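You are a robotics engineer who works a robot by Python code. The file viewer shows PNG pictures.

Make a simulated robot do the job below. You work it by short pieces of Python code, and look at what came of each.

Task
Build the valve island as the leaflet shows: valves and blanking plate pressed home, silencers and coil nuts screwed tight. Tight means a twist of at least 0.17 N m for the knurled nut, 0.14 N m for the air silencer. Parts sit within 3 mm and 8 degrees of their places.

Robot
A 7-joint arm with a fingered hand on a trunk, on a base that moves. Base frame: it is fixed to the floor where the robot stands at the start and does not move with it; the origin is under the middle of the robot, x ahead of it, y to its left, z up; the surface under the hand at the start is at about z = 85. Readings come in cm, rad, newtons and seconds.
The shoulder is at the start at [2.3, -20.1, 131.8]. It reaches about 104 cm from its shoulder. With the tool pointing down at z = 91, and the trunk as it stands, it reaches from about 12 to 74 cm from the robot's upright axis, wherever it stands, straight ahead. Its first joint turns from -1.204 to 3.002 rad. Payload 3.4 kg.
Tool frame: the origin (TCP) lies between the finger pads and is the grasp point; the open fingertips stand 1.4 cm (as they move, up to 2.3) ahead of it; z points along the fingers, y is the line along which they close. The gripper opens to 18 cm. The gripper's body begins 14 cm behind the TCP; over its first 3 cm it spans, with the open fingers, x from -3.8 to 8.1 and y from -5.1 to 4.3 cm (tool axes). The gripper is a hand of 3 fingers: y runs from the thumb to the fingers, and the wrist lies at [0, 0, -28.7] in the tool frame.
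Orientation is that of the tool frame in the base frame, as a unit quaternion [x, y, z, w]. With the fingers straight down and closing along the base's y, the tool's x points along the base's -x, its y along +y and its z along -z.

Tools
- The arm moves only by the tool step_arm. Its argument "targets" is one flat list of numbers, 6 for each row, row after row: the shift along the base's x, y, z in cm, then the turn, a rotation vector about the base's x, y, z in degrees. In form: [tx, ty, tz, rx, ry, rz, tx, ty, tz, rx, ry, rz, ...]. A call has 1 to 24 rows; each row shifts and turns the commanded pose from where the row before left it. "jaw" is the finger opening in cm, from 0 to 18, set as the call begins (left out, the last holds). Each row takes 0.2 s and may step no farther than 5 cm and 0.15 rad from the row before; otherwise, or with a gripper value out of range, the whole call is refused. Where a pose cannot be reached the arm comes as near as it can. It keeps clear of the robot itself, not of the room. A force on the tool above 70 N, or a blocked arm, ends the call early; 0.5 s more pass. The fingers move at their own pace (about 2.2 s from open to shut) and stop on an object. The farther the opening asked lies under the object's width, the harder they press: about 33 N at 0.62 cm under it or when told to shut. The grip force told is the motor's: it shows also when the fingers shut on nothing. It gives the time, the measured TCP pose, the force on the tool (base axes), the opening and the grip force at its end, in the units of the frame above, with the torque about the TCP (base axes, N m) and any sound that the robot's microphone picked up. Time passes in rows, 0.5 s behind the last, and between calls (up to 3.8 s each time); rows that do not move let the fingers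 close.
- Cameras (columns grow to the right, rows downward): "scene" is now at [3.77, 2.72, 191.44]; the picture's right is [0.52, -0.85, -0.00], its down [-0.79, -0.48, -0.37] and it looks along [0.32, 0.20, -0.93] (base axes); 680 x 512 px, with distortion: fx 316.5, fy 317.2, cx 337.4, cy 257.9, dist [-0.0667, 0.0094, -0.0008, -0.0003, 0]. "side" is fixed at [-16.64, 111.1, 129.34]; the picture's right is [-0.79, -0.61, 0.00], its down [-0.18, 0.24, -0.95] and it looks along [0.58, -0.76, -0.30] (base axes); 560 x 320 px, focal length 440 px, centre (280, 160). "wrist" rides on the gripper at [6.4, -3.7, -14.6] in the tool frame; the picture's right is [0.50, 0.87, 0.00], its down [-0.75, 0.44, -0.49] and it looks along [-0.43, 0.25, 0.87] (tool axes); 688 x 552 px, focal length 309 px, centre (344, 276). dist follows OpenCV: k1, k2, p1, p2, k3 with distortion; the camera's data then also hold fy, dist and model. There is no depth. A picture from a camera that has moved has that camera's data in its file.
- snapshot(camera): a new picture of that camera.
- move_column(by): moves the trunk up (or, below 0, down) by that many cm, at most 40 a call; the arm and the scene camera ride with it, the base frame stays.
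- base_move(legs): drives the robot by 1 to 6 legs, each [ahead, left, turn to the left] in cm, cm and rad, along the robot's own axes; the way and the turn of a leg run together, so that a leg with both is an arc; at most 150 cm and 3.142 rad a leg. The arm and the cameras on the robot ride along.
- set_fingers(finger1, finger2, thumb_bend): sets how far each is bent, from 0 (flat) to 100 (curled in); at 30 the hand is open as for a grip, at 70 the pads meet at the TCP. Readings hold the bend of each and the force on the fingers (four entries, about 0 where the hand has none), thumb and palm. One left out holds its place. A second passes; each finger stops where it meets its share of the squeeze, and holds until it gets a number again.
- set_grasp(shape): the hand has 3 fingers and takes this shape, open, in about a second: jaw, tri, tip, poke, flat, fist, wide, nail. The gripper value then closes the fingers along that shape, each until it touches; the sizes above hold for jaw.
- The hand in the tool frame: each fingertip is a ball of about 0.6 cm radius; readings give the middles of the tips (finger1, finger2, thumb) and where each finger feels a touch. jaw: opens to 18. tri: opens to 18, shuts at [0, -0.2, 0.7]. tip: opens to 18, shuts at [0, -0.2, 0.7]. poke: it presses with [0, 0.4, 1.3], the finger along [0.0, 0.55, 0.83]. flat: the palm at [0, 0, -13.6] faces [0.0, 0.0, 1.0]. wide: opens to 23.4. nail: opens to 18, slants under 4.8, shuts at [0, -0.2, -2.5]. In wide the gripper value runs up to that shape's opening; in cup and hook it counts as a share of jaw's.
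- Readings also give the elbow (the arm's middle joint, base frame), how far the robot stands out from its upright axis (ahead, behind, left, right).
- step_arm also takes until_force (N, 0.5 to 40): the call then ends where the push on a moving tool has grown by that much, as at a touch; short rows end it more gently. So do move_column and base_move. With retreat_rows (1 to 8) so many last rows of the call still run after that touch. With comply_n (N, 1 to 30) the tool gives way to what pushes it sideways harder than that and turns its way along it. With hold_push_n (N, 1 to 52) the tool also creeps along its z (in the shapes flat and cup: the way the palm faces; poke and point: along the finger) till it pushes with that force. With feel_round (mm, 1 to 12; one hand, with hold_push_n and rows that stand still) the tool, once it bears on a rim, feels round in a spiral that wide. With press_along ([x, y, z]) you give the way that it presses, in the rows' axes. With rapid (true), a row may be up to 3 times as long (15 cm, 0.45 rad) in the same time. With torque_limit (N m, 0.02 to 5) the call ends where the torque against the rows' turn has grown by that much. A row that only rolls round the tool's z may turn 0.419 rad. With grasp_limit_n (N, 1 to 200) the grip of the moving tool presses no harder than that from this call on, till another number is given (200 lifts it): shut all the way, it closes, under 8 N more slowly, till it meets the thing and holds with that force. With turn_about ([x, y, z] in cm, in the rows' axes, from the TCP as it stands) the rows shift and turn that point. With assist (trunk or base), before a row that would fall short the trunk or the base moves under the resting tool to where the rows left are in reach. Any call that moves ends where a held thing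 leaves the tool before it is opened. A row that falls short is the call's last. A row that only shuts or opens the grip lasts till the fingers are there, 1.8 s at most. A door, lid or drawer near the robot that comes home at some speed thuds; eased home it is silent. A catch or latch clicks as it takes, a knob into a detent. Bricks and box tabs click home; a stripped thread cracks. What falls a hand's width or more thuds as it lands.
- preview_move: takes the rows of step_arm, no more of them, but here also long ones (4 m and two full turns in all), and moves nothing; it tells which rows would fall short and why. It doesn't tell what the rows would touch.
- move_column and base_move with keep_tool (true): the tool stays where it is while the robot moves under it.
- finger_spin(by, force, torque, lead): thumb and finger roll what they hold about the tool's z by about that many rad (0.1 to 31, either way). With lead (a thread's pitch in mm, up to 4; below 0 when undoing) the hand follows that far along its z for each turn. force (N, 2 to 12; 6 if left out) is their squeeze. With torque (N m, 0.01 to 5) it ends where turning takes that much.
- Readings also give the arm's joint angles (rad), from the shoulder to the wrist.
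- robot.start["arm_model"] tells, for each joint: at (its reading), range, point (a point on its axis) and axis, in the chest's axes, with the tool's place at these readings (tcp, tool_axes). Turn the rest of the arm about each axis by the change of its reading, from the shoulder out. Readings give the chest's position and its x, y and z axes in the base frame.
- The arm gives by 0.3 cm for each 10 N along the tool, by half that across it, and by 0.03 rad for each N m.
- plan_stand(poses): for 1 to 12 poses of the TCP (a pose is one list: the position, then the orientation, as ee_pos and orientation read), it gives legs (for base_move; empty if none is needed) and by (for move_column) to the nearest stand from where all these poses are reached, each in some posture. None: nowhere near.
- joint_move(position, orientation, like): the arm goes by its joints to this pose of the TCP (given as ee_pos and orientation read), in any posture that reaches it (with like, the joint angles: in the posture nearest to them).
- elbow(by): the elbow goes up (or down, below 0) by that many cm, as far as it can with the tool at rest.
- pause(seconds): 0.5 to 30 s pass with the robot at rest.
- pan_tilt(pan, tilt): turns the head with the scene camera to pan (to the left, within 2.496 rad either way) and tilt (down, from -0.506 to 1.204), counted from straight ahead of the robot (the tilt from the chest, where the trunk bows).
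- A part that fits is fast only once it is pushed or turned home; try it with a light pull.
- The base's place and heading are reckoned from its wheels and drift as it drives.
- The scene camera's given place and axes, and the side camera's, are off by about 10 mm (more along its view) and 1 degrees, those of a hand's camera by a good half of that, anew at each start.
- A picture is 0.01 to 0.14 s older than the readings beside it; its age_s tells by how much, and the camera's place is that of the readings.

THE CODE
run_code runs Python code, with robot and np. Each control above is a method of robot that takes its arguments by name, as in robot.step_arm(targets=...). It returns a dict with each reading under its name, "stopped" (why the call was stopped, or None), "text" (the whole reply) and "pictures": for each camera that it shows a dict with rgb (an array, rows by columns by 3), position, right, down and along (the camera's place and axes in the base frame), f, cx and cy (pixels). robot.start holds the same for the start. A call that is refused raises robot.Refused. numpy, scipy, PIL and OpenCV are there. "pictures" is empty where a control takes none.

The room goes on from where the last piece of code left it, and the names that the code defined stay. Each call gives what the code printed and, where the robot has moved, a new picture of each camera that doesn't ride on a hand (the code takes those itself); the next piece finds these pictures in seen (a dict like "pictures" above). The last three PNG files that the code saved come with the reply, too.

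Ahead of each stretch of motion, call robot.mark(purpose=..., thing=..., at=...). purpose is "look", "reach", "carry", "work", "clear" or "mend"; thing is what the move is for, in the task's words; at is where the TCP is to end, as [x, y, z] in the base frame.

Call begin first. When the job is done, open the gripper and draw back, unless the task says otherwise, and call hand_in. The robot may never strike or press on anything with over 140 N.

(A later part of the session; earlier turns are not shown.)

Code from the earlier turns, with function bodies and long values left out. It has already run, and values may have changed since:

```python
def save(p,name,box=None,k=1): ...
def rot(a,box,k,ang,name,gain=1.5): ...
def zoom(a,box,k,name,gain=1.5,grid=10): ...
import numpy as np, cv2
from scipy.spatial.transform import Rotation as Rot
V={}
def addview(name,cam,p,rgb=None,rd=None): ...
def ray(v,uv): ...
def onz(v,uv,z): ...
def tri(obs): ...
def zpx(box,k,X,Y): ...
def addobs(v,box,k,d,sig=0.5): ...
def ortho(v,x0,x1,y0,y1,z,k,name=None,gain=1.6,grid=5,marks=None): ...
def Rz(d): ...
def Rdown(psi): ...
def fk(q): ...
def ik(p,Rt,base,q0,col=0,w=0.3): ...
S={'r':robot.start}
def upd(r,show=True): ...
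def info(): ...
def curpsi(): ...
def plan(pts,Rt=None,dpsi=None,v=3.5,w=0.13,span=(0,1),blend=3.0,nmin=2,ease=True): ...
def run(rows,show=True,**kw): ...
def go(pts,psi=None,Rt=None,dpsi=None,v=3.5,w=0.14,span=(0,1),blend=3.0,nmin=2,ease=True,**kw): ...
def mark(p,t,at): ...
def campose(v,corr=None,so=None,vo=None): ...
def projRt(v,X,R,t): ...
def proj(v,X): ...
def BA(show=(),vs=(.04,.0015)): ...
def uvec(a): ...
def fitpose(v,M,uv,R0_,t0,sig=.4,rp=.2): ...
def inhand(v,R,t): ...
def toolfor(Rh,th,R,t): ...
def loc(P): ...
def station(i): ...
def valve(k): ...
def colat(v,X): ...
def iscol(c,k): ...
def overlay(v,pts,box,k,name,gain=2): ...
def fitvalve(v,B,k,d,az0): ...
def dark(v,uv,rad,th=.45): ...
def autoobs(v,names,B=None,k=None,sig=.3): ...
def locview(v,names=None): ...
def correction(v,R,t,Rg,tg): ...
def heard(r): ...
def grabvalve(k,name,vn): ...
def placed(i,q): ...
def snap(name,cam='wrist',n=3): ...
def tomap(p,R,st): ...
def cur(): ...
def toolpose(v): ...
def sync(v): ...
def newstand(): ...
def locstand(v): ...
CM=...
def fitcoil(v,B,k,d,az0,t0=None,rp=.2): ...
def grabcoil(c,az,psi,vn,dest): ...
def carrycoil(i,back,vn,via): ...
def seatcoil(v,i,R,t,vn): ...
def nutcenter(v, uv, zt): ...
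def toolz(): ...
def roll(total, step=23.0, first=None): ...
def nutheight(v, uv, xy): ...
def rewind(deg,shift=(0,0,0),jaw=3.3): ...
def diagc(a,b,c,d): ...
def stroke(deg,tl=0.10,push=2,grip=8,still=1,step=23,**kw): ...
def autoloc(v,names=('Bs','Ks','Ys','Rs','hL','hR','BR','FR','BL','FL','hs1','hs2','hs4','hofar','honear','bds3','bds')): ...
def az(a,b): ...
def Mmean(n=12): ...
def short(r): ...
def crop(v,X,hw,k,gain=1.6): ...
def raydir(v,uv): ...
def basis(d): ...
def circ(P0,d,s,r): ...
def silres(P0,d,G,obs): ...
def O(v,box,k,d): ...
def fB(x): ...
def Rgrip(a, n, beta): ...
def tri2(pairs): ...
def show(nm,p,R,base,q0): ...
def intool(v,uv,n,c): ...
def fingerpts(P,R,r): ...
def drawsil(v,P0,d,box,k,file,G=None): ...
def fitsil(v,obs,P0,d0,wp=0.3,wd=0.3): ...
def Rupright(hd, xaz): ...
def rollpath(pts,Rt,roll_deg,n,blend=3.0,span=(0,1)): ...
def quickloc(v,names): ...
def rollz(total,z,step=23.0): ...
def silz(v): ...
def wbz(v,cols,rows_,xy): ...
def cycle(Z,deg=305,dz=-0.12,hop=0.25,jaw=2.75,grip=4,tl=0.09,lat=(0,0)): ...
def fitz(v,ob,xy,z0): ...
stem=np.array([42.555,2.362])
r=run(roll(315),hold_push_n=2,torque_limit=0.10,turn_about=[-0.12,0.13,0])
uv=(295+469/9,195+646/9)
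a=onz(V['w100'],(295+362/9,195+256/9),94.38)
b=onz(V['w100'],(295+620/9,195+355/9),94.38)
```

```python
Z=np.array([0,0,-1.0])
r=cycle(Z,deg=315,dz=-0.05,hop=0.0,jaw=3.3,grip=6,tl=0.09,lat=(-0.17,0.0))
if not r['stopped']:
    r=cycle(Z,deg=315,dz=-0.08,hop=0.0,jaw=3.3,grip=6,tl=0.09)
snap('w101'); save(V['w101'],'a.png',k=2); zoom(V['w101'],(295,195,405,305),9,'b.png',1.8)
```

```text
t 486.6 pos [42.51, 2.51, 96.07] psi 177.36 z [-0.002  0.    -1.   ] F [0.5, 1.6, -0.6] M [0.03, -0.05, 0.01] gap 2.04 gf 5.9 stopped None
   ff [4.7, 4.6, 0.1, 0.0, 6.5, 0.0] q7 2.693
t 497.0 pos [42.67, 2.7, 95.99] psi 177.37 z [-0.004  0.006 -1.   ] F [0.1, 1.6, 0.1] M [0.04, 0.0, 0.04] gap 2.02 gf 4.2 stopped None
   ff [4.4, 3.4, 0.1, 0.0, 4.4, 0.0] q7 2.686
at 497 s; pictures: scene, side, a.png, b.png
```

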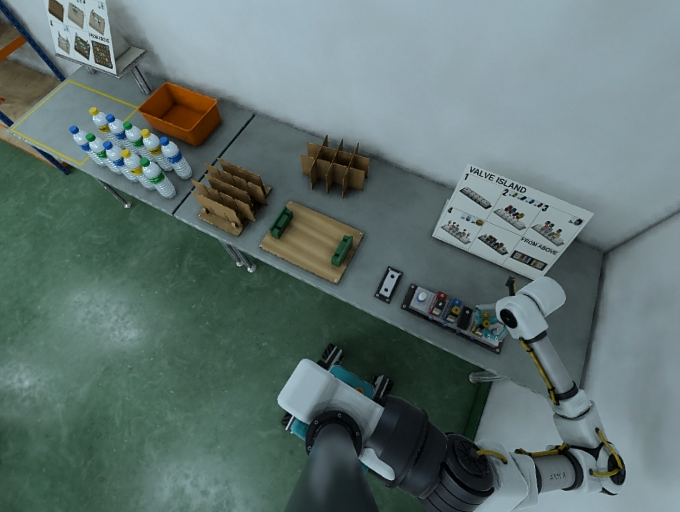

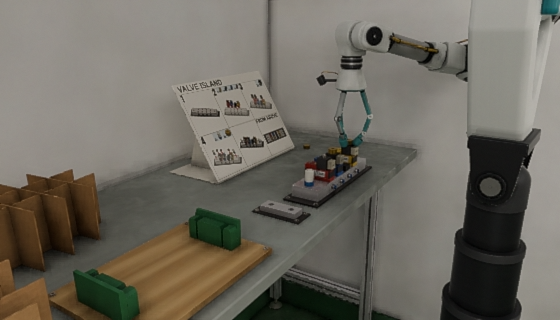

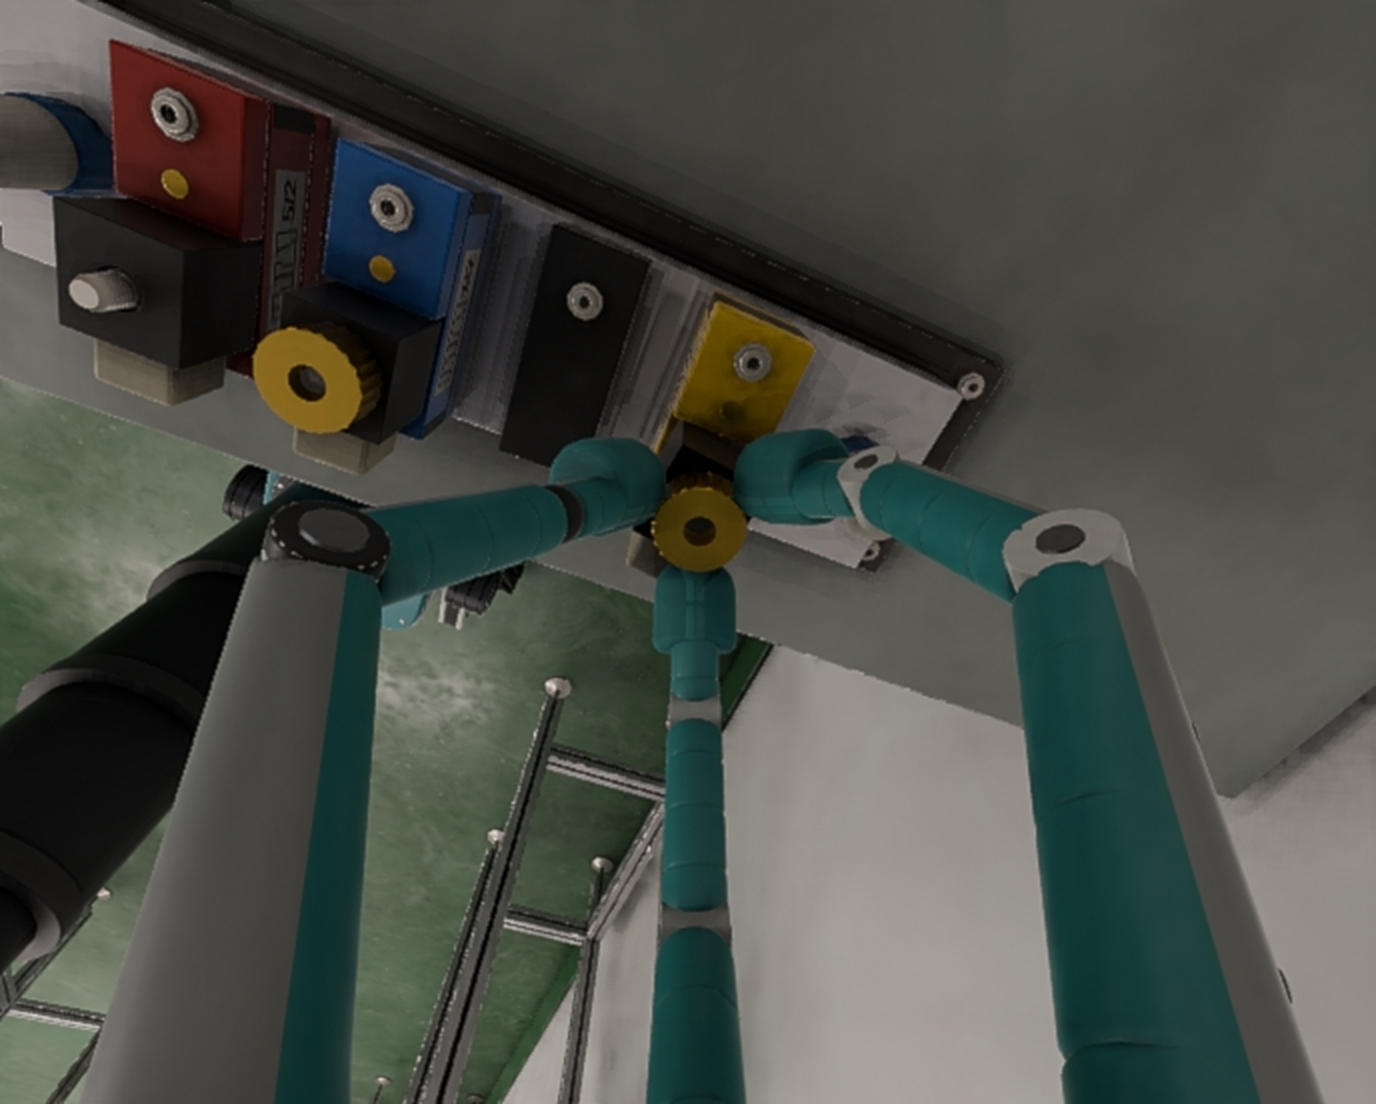

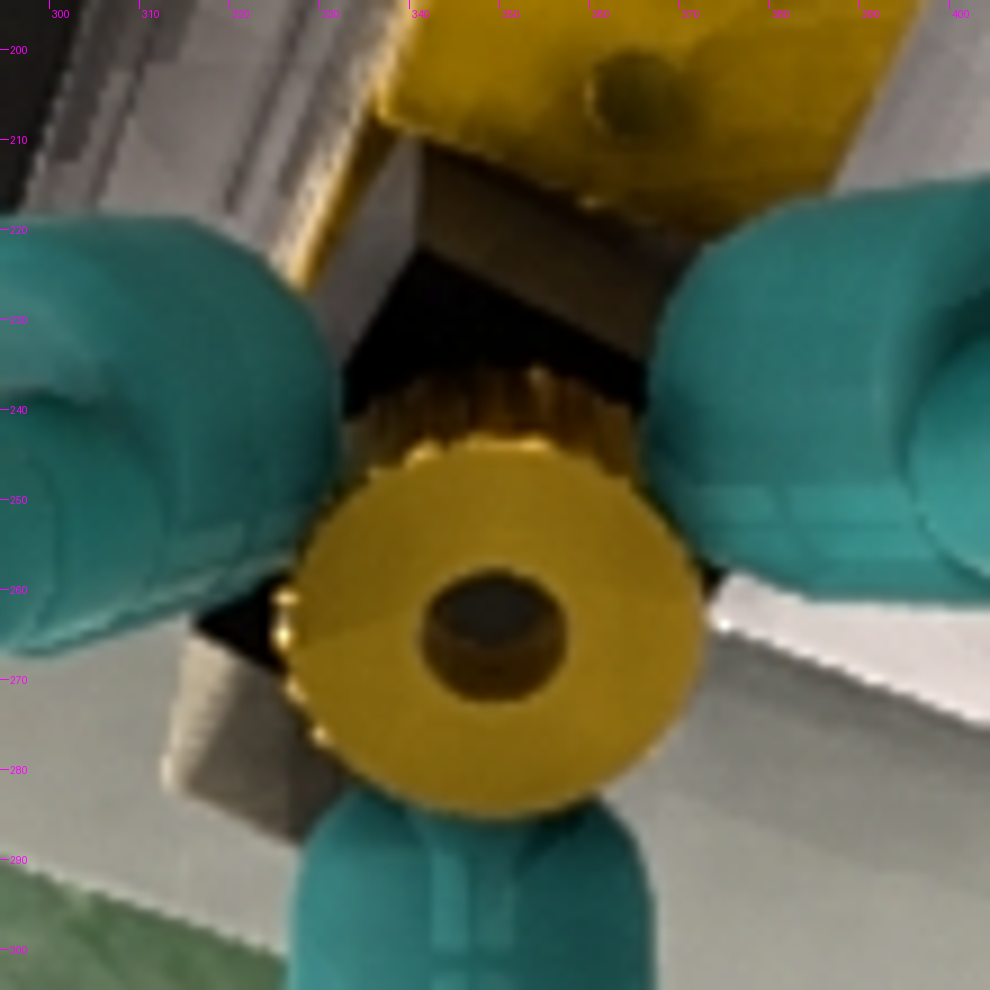

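```python
autoobs('w101',{'Ys':(752,362),'Ks':(585,301),'Bs':(391,208),'Rs':(173,114),'BR':(971,385)})
locview('w101'); sync('w101'); print(toolpose('w101'))
uv=(295+494/9,195+636/9)
print(nutheight('w101',uv,stem))
print(nutheight('w101',(306/2,380/2),(41.71,12.33)))
a=onz(V['w101'],(295+419/9,195+249/9),94.38); b=onz(V['w101'],(295+645/9,195+372/9),94.38); print(a,b,az(a,b)+90)
c=onz(V['w101'],(295+195/9,195+628/9),94.38); print(c,az(c,a), np.linalg.norm(c-a))
print(S['r']['fingertips'])
```

```text
[('Ys', [0.6, 1.0]), ('Ks', [-0.4, 0.9]), ('Bs', [-1.6, 0.1]), ('Rs', [-2.5, 0.1]), ('BR', [1.1, 1.4])]
view off [-0.069  0.155 -0.032  0.002 -0.001  0.   ] [('Ys', 0.3), ('Ks', 0.4), ('Bs', 0.6), ('Rs', 0.2), ('BR', 0.2)]
(array([42.588,  2.403, 95.958]), array([[ 0.999, -0.055,  0.   ],
       [-0.055, -0.998,  0.003],
       [ 0.   , -0.003, -1.   ]]))
(array([42.583,  2.309, 95.743]), np.float64(0.059824294225271274))
(array([41.732, 12.355, 95.464]), np.float64(0.0332999382472258))
[44.034  3.559 94.38 ] [43.969  1.999 94.38 ] -2.4004675016726225
[41.147  3.687 94.38 ] -2.5324953243277046 2.890734779014068
[[1.55, 0.93, 0.64], [-1.53, 0.9, 0.71], [0.07, -1.51, 0.81]]
at 497 s; pictures: none, as the robot has not moved
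```

```python
print(CM)
r=run([[0,0,0,0,0,0],[-0.02,-0.04,0.18,0,0,0]]+rollz(-315,Z),jaw=3.2)
if not r['stopped']:
    r=run([[0,0,0,0,0,0]]*2+rollz(315,Z),jaw=0,grasp_limit_n=6,torque_limit=0.09); print(heard(r),r['finger forces'],r['fingertips'])
snap('w102'); save(V['w102'],'a.png',k=2); zoom(V['w102'],(295,195,405,305),9,'b.png',1.8)
```

```text
{'h': [np.float64(0.0), np.float64(0.0), np.float64(2.87)], 'A': [np.float64(-1.49184), np.float64(-1.37088), np.float64(2.87)], 'B': [np.float64(-1.49184), np.float64(1.37088), np.float64(2.87)], 'C': [np.float64(1.4616), np.float64(1.37088), np.float64(2.87)], 'D': [np.float64(1.4616), np.float64(-1.37088), np.float64(2.87)], 'Ab': [np.float64(-1.49184), np.float64(-1.37088), np.float64(0.0)], 'Bb': [np.float64(-1.49184), np.float64(1.37088), np.float64(0.0)], 'Cb': [np.float64(1.4616), np.float64(1.37088), np.float64(0.0)], 'Db': [np.float64(1.4616), np.float64(-1.37088), np.float64(0.0)]}
t 501.9 pos [42.55, 2.61, 96.21] psi 132.46 z [ 0.002  0.004 -1.   ] F [0.6, 0.4, 0.6] M [0.03, 0.02, 0.03] gap 3.03 gf 0.0 stopped None
t 506.5 pos [42.58, 2.66, 96.18] psi 177.48 z [ 0.002  0.002 -1.   ] F [1.8, 0.4, 1.2] M [0.02, -0.01, -0.01] gap 2.1 gf 4.9 stopped None
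[] [4.5, 3.5, 0.1, 0.0, 4.0, 0.1] [[1.43, 0.91, 0.65], [-1.39, 0.95, 0.7], [0.02, -1.57, 0.72]]
at 507 s; pictures: scene, side, a.png, b.png
```

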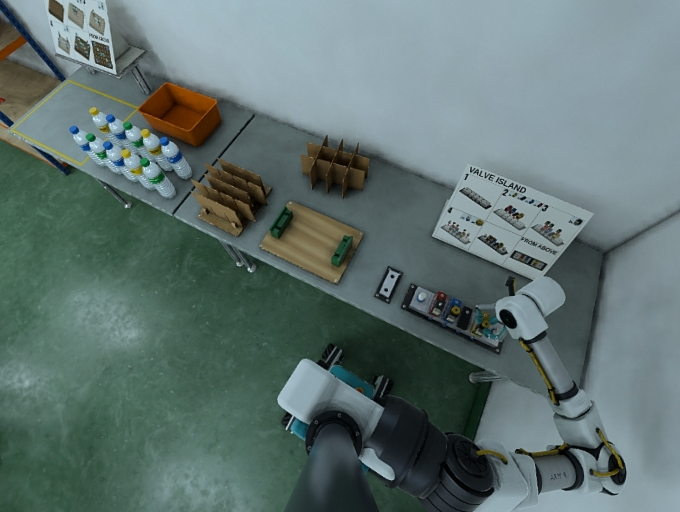

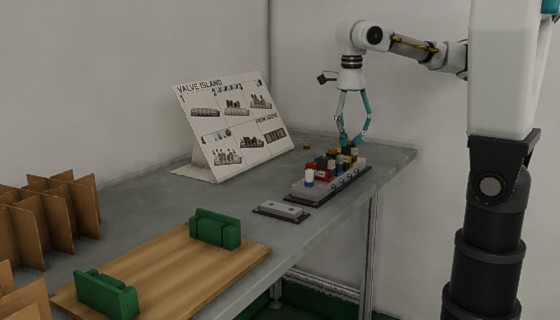

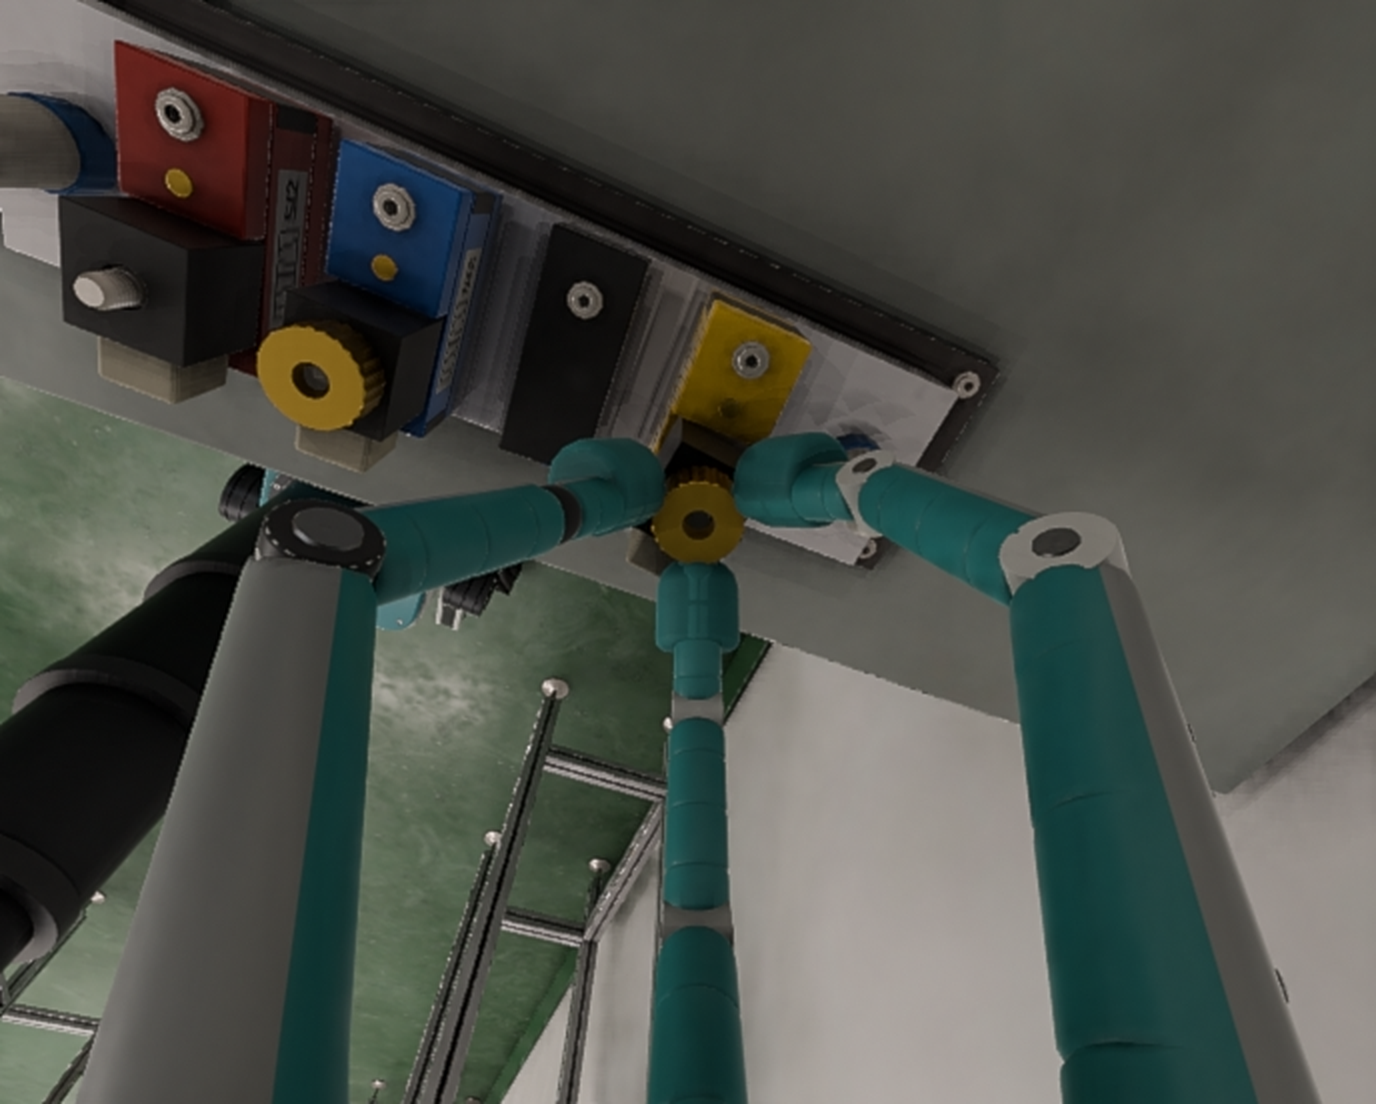

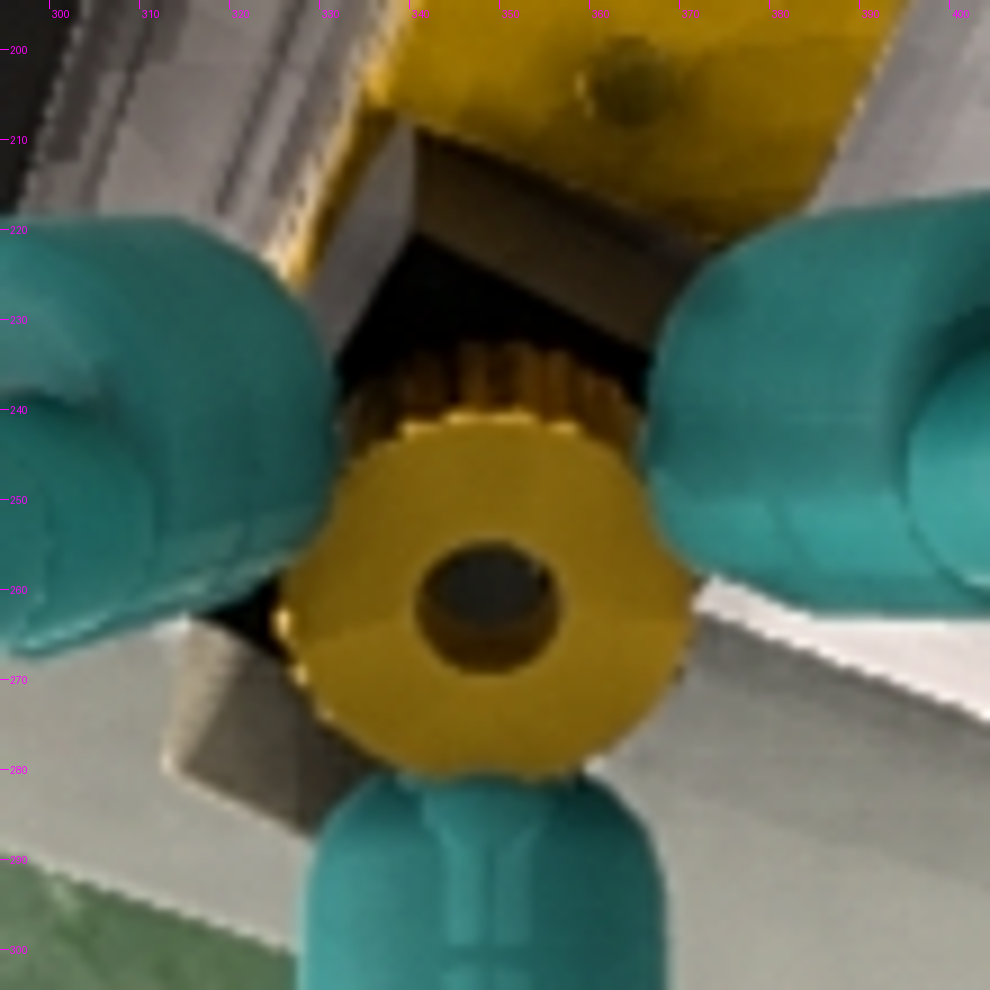

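```python
autoobs('w102',{'Ys':(750,359),'Ks':(585,299),'Bs':(394,207),'Rs':(179,114),'BR':(966,384)})
locview('w102'); sync('w102'); print(toolpose('w102'))
uv=(295+488/9,195+607/9)
print(nutheight('w102',uv,stem))
print(nutheight('w102',(310/2,378/2),(41.71,12.33)))
a=onz(V['w102'],(295+415/9,195+232/9),94.38); b=onz(V['w102'],(295+645/9,195+355/9),94.38); print(a,b,az(a,b)+90)
c=onz(V['w102'],(295+190/9,195+616/9),94.38); print(c,az(c,a), np.linalg.norm(c-a))
# plug of the red coil: front top corners, height from the known width symmetric about the axis
for zt in (93.2,93.5,93.8,94.1):
    A=onz(V['w102'],(99/2,381/2),zt); B_=onz(V['w102'],(171/2,403/2),zt)
    Rm=Rot.from_euler('z',-3.8,degrees=True).as_matrix()
    print(zt,Rm@(A-[41.28,17.31,0]),Rm@(B_-[41.28,17.31,0]))
zoom(V['w102'],(20,80,240,250),5,'a.png',2.2)
```

```text
[('Ys', [0.7, 1.3]), ('Ks', [-0.5, 1.2]), ('Bs', [-1.8, 0.4]), ('Rs', [-3.4, 0.0]), ('BR', [1.3, 1.2])]
view off [ 0.021  0.062  0.013  0.    -0.001 -0.001] [('Ys', 0.4), ('Ks', 0.4), ('Bs', 0.8), ('Rs', 0.2), ('BR', 0.2)]
(array([42.581,  2.382, 96.178]), array([[ 0.999, -0.053,  0.004],
       [-0.053, -0.999, -0.001],
       [ 0.004,  0.001, -1.   ]]))
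(array([42.576,  2.323, 95.618]), np.float64(0.04455946240737958))
(array([41.715, 12.336, 95.463]), np.float64(0.008205691903784073))
[44.045  3.571 94.38 ] [43.993  1.973 94.38 ] -1.8894642369741774
[41.103  3.694 94.38 ] -2.3909073626583135 2.9450185394798853
93.2 [-3.349  1.438 93.2  ] [-3.214 -0.414 93.2  ]
93.5 [-3.169  1.203 93.5  ] [-3.036 -0.617 93.5  ]
93.8 [-2.989  0.967 93.8  ] [-2.859 -0.82  93.8  ]
94.1 [-2.809  0.732 94.1  ] [-2.681 -1.023 94.1  ]
at 507 s; pictures: a.png
```

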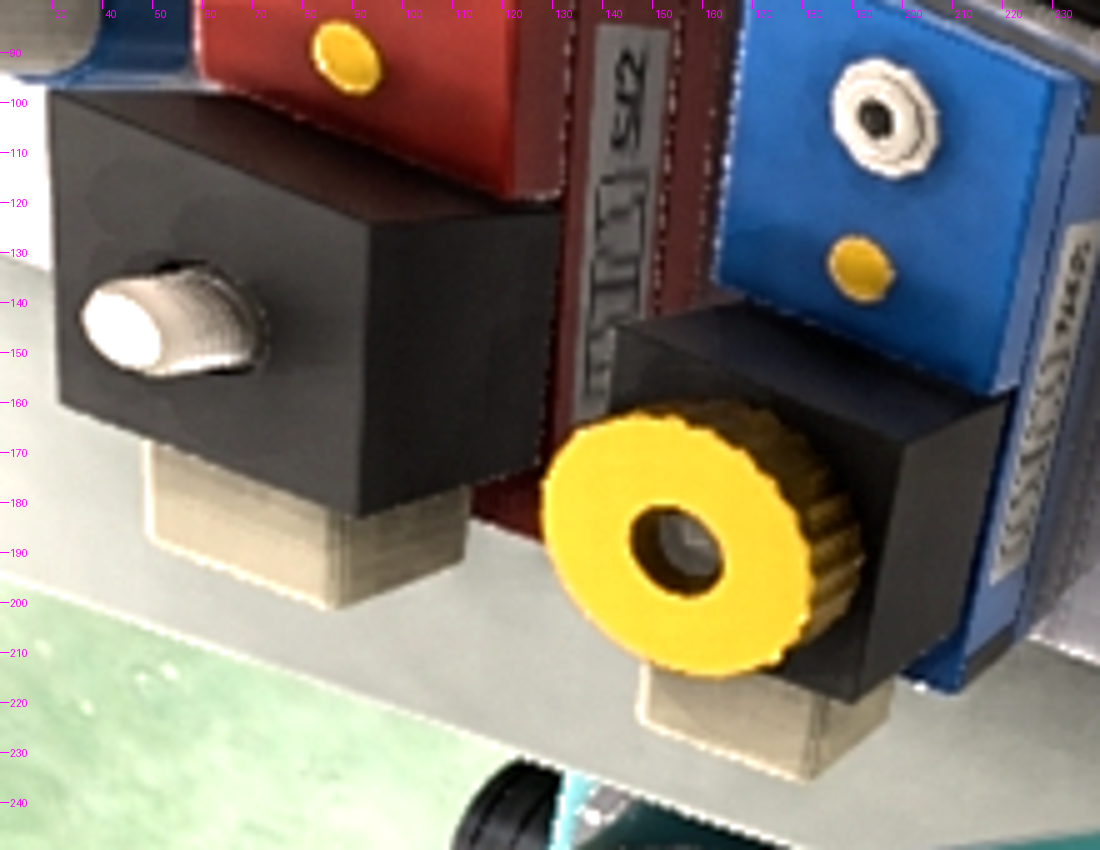

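```python
mark('mend','coil',[42.56,2.36,94.7])
psi=curpsi(); print(psi)
deg=(87.8+360-psi)%360; print(deg)
r=run([[0,0,0,0,0,0],[-0.02,-0.02,0.0,0,0,0]]+rollz(-deg,Z)+[[0,0,-0.5,0,0,0],[0,0,-0.6,0,0,0],[0,0,-0.35,0,0,0]],jaw=4.8)
print(r['finger forces'],r['fingertips'])
snap('w103'); zoom(V['w103'],(270,180,430,340),6,'b.png',2.0)
```

```text
176.9367600218227
270.8632399781773
t 511.6 pos [42.76, 2.63, 94.79] psi 87.89 z [-0.006  0.006 -1.   ] F [0.1, -0.2, 0.6] M [-0.01, -0.03, -0.03] gap 4.64 gf 0.0 stopped None
[0.1, 0.0, 0.0, 0.1, 0.0, 0.0] [[2.62, 1.54, 0.76], [-2.61, 1.37, 0.66], [0.04, -3.0, 0.65]]
at 512 s; pictures: scene, side, b.png
```

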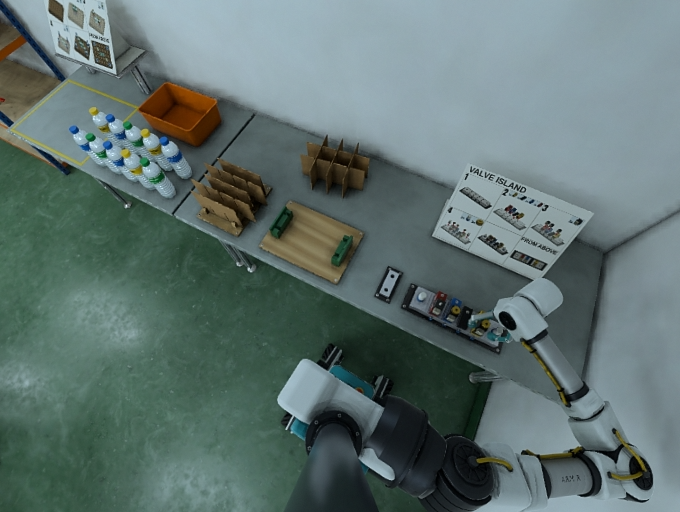

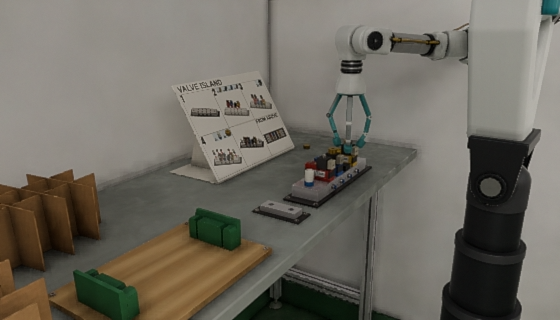

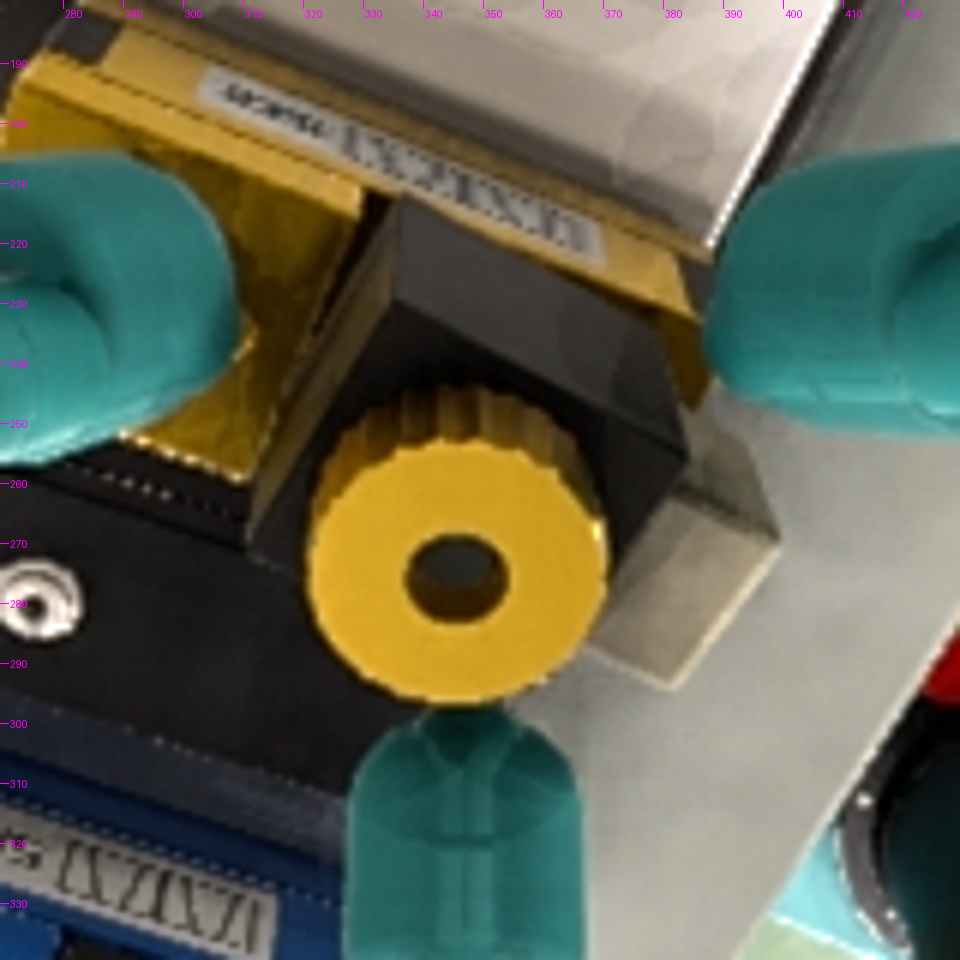

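```python
r=run([[0,0,0,0,0,0]]*4+[[0,0,0,0,0,2.4]]*3,jaw=0,grasp_limit_n=5,torque_limit=0.15)
print(r['finger forces'],r['fingertips'])
snap('w104'); save(V['w104'],'a.png',k=2); zoom(V['w104'],(270,180,430,340),6,'b.png',2.0)
```

```text
t 514.5 pos [42.64, 2.56, 94.9] psi 95.35 z [-0.003  0.003 -1.   ] F [2.3, -0.9, 0.1] M [-0.02, -0.01, 0.0] gap 2.92 gf 4.7 stopped None
[4.2, 4.2, 0.0, 0.1, 4.6, 0.0] [[1.76, 0.99, 0.73], [-1.86, 1.0, 0.69], [-0.04, -2.01, 0.72]]
at 514 s; pictures: scene, side, a.png, b.png
```

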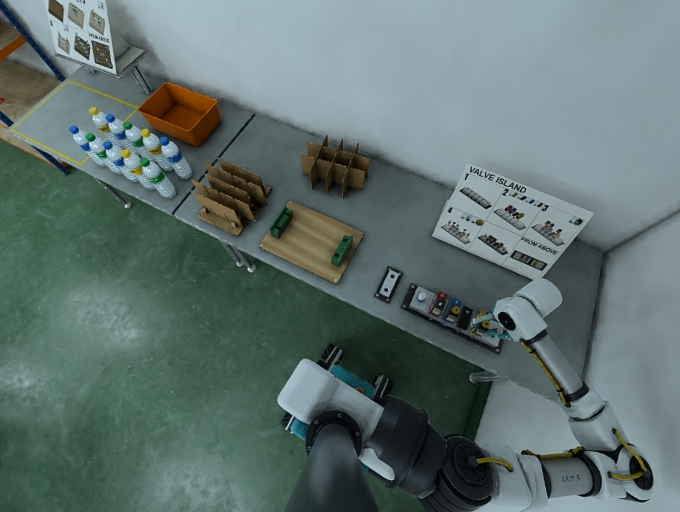

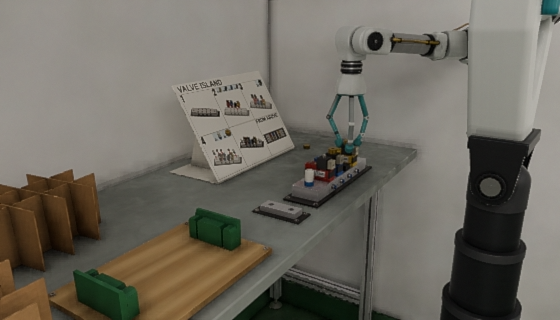

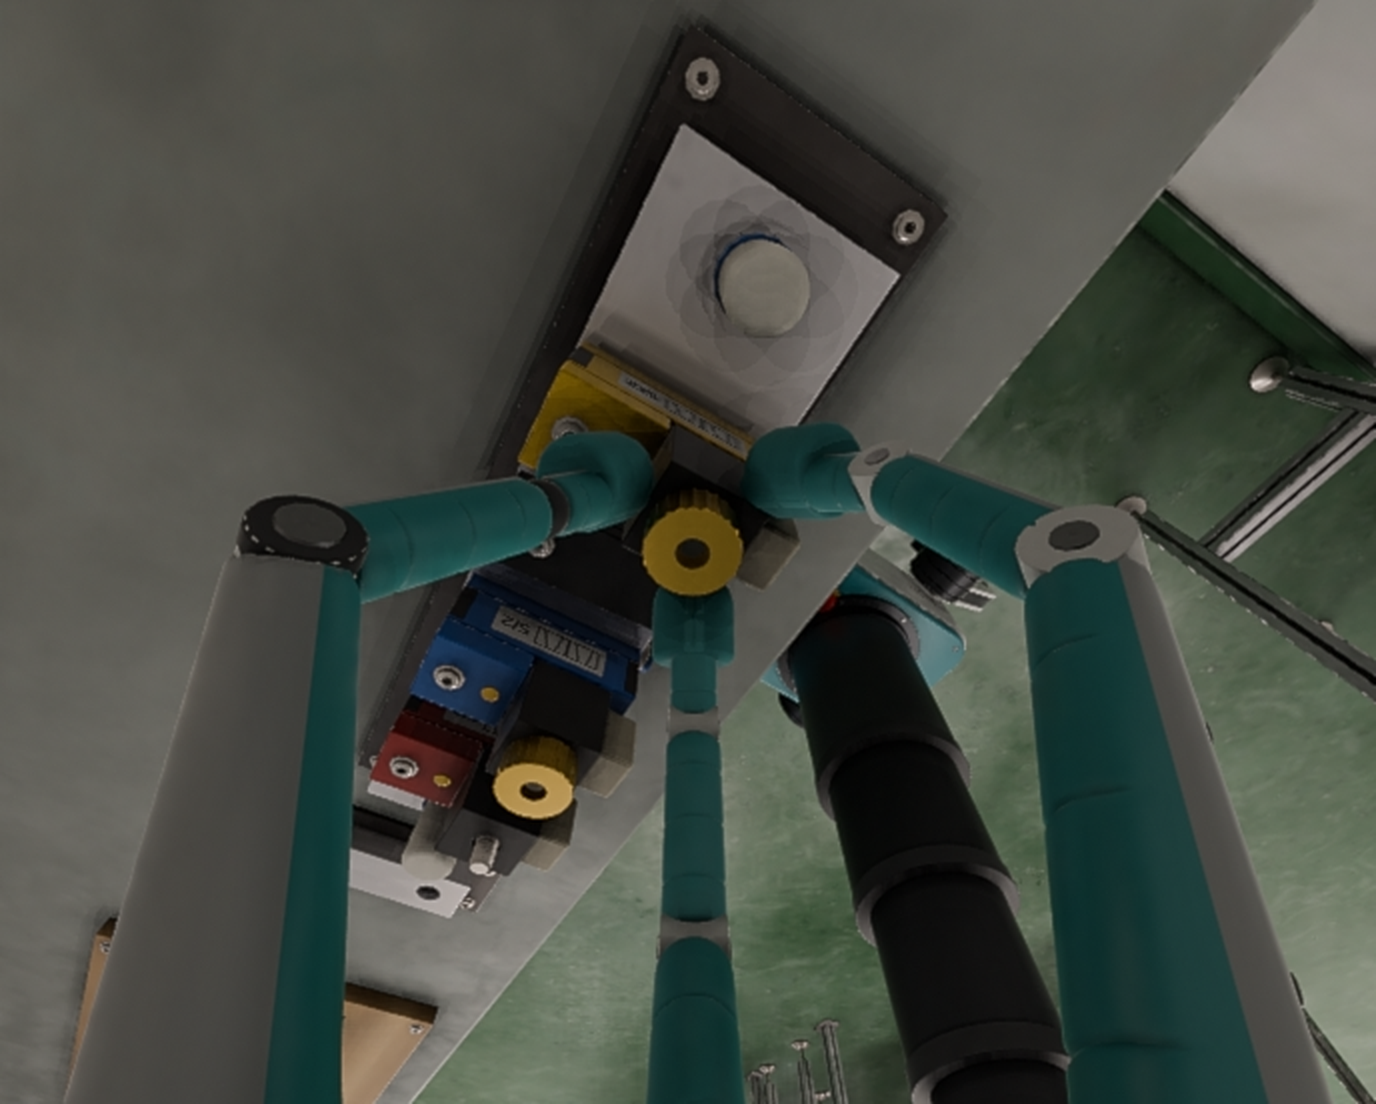

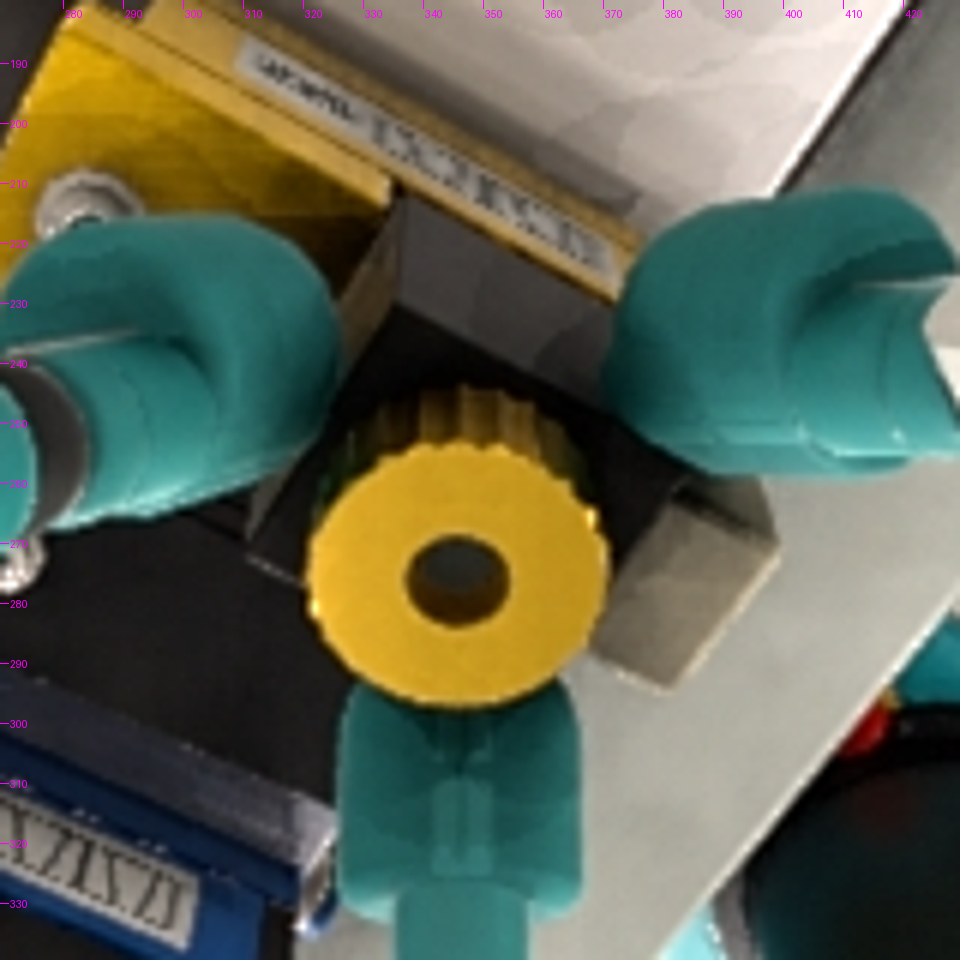

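```python
autoobs('w104',{'BR':(702,78),'FR':(908,227),'Bs':(448,677),'Rs':(403,767)})
locview('w104'); sync('w104'); print(toolpose('w104'))
f=lambda x,y:onz(V['w104'],(270+x/6,180+y/6),94.38)
a=f(398,303); b=f(610,415); c=f(243,552); print(a,b,c,az(b,a),az(a,c)-90)
print(nutheight('w104',(270+458/6,180+581/6),stem))
print(S['r']['joint angles'])
```

```text
[('BR', [0.3, 0.2]), ('FR', [0.9, 0.6]), ('Bs', [-0.4, 2.3]), ('Rs', [-0.8, 2.0])]
view off [ 0.027  0.112 -0.03  -0.     0.001 -0.002] [('BR', 0.1), ('FR', 0.2), ('Bs', 0.2), ('Rs', 0.2)]
(array([42.53 ,  2.217, 94.746]), array([[ 0.083, -0.997, -0.004],
       [-0.997, -0.083, -0.   ],
       [-0.   ,  0.004, -1.   ]]))
[44.078  1.063 94.38 ] [42.031  0.859 94.38 ] [43.884  3.789 94.38 ] 5.696786767212905 4.068677478433472
(array([42.556,  2.363, 95.616]), np.float64(0.0011525617822628152))
[0.979, 1.101, -1.136, 2.26, 1.299, -1.651, -2.129]
at 514 s; pictures: none, as the robot has not moved
```

```python
mark('work','knurled nut',[42.56,2.36,96.15])
r=run([[0,0,0,0,0,0],[0,0,0,0,0,0],[0,0.03,0.7,0,0,0],[0.02,0.03,0.72,0,0,0]]+rollz(-37,Z,19),jaw=3.4)
snap('w105'); save(V['w105'],'a.png',k=2); zoom(V['w105'],(295,195,405,305),9,'b.png',1.8)
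print(r['joint angles'],r['fingertips'])
```

```text
t 516.5 pos [42.6, 2.65, 96.3] psi 132.10 z [-0.004  0.002 -1.   ] F [0.0, 0.5, 0.5] M [0.02, 0.02, -0.03] gap 3.47 gf 0.1 stopped None
[1.03, 1.108, -1.161, 2.267, 1.333, -1.658, -2.763] [[2.17, 1.09, 0.75], [-2.05, 1.06, 0.73], [0.04, -2.28, 0.69]]
at 517 s; pictures: scene, side, a.png, b.png
```

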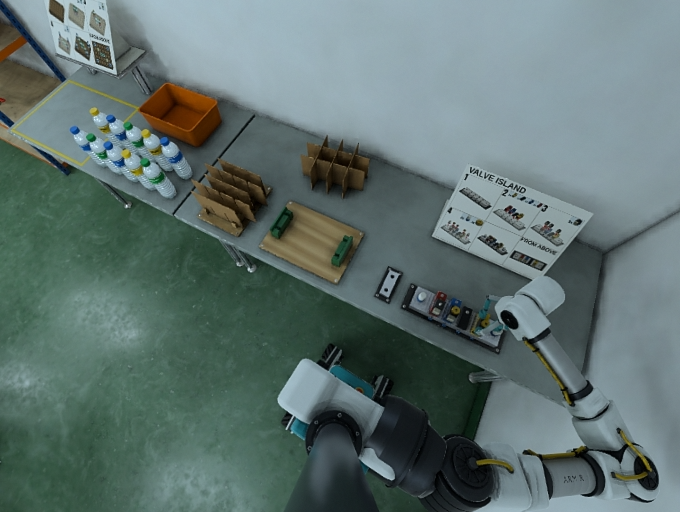

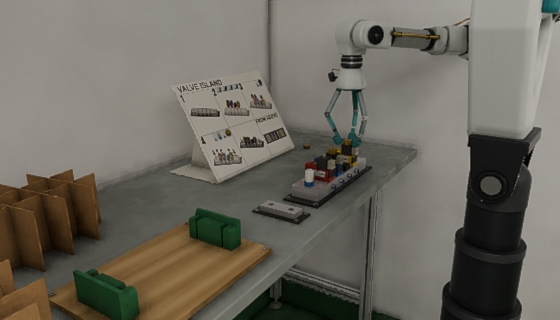

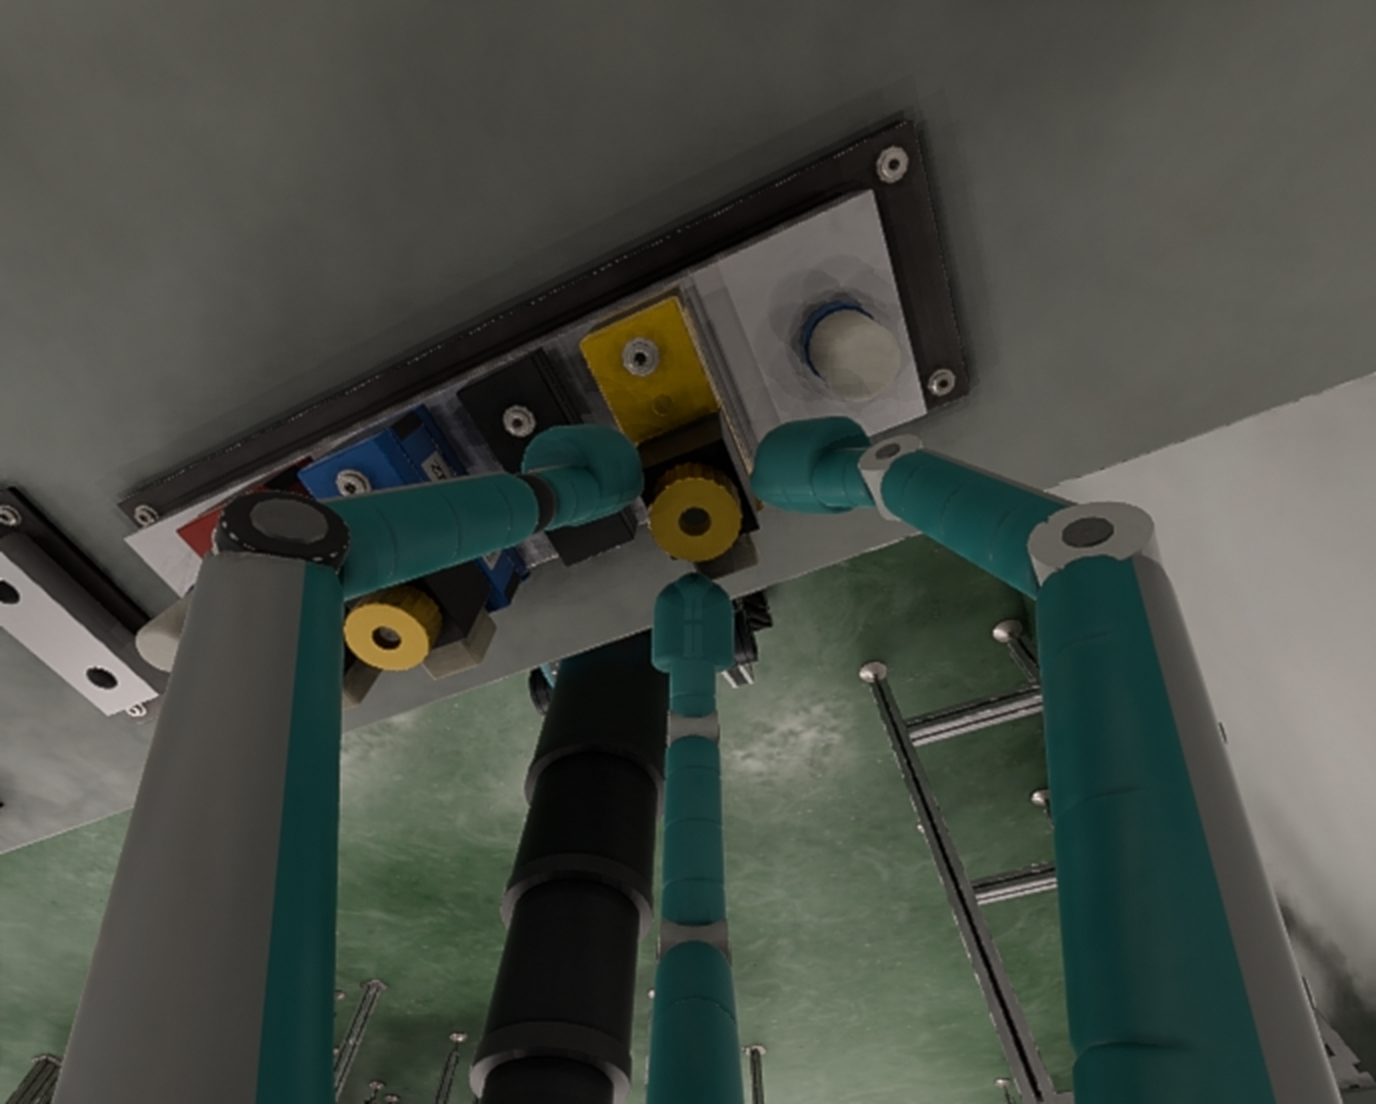

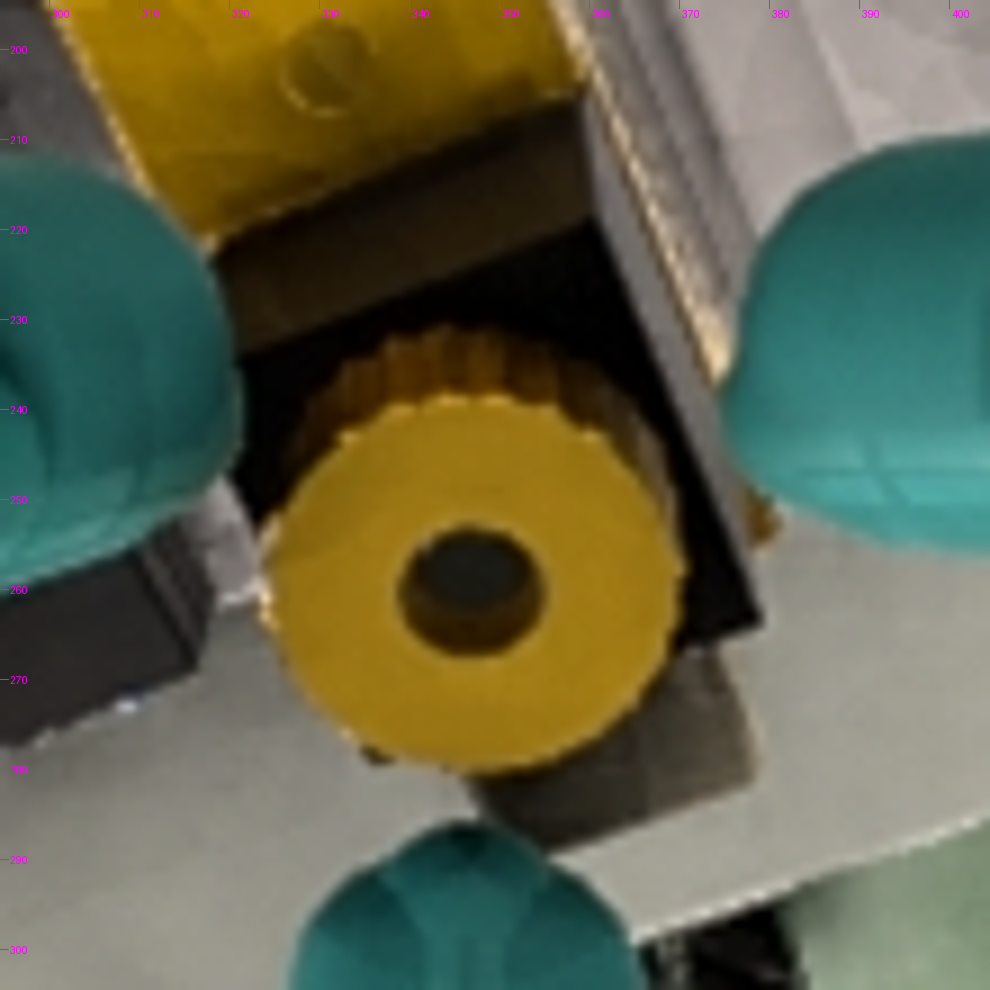

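```python
autoobs('w105',{'Ys':(640,357),'Ks':(517,420),'BR':(892,163),'FR':(941,382),'BL':(144,515)})
locview('w105'); sync('w105'); print(toolpose('w105'))
f=lambda x,y:onz(V['w105'],(295+x/9,195+y/9),94.38)
a=f(594,215); b=f(763,626); c=f(240,358); print(a,b,c,az(b,a),az(a,c)-90)
print(nutheight('w105',(295+471/9,195+592/9),stem))
```

```text
[('Ys', [0.2, 0.9]), ('Ks', [0.2, 1.7]), ('BR', [0.9, 0.8]), ('FR', [1.2, 0.9]), ('BL', [-0.2, 1.7])]
view off [-0.067  0.037 -0.017  0.002 -0.004 -0.001] [('Ys', 0.3), ('Ks', 0.3), ('BR', 0.3), ('FR', 0.1), ('BL', 0.2)]
(array([42.487,  2.306, 96.183]), array([[ 0.662, -0.75 , -0.003],
       [-0.75 , -0.662, -0.   ],
       [-0.002,  0.002, -1.   ]]))
[44.121  1.057 94.38 ] [41.161  0.819 94.38 ] [43.926  3.37  94.38 ] 4.607907622378094 4.811191915679771
(array([42.548,  2.339, 95.591]), np.float64(0.024224605624743996))
at 517 s; pictures: none, as the robot has not moved
```

```python
angs=[12]+[23]*7+[19]+[15]*8+[5]
print(sum(angs))
rows=[[0.04,0.02,-0.04,0,0,0]]+[[0,0,0,0,0,0]]*2+[[0,0,0,0,0,-a] for a in angs]
r=run(rows,jaw=0,grasp_limit_n=7,torque_limit=0.10); print(heard(r),r['finger forces'],r['fingertips'],r['joint angles'])
snap('w106'); save(V['w106'],'a.png',k=2); zoom(V['w106'],(295,195,405,305),9,'b.png',1.8)
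```

```text
317
t 521.2 pos [42.85, 2.84, 96.25] psi -117.99 z [ 0.     0.007 -1.   ] F [4.8, 0.9, 0.3] M [0.0, -0.05, 0.12] gap 2.28 gf 7.0 stopped stopped in row 17: the torque grew by the amount asked; the commanded pose is now the measured one
[] [4.1, 8.8, 0.1, 0.1, 6.4, 0.0] [[0.92, 1.12, 0.62], [-1.32, 1.1, 0.76], [0.06, -1.69, 0.6]] [0.834, 1.044, -0.918, 2.265, 1.285, -1.775, 1.573]
at 521 s; pictures: scene, side, a.png, b.png
```

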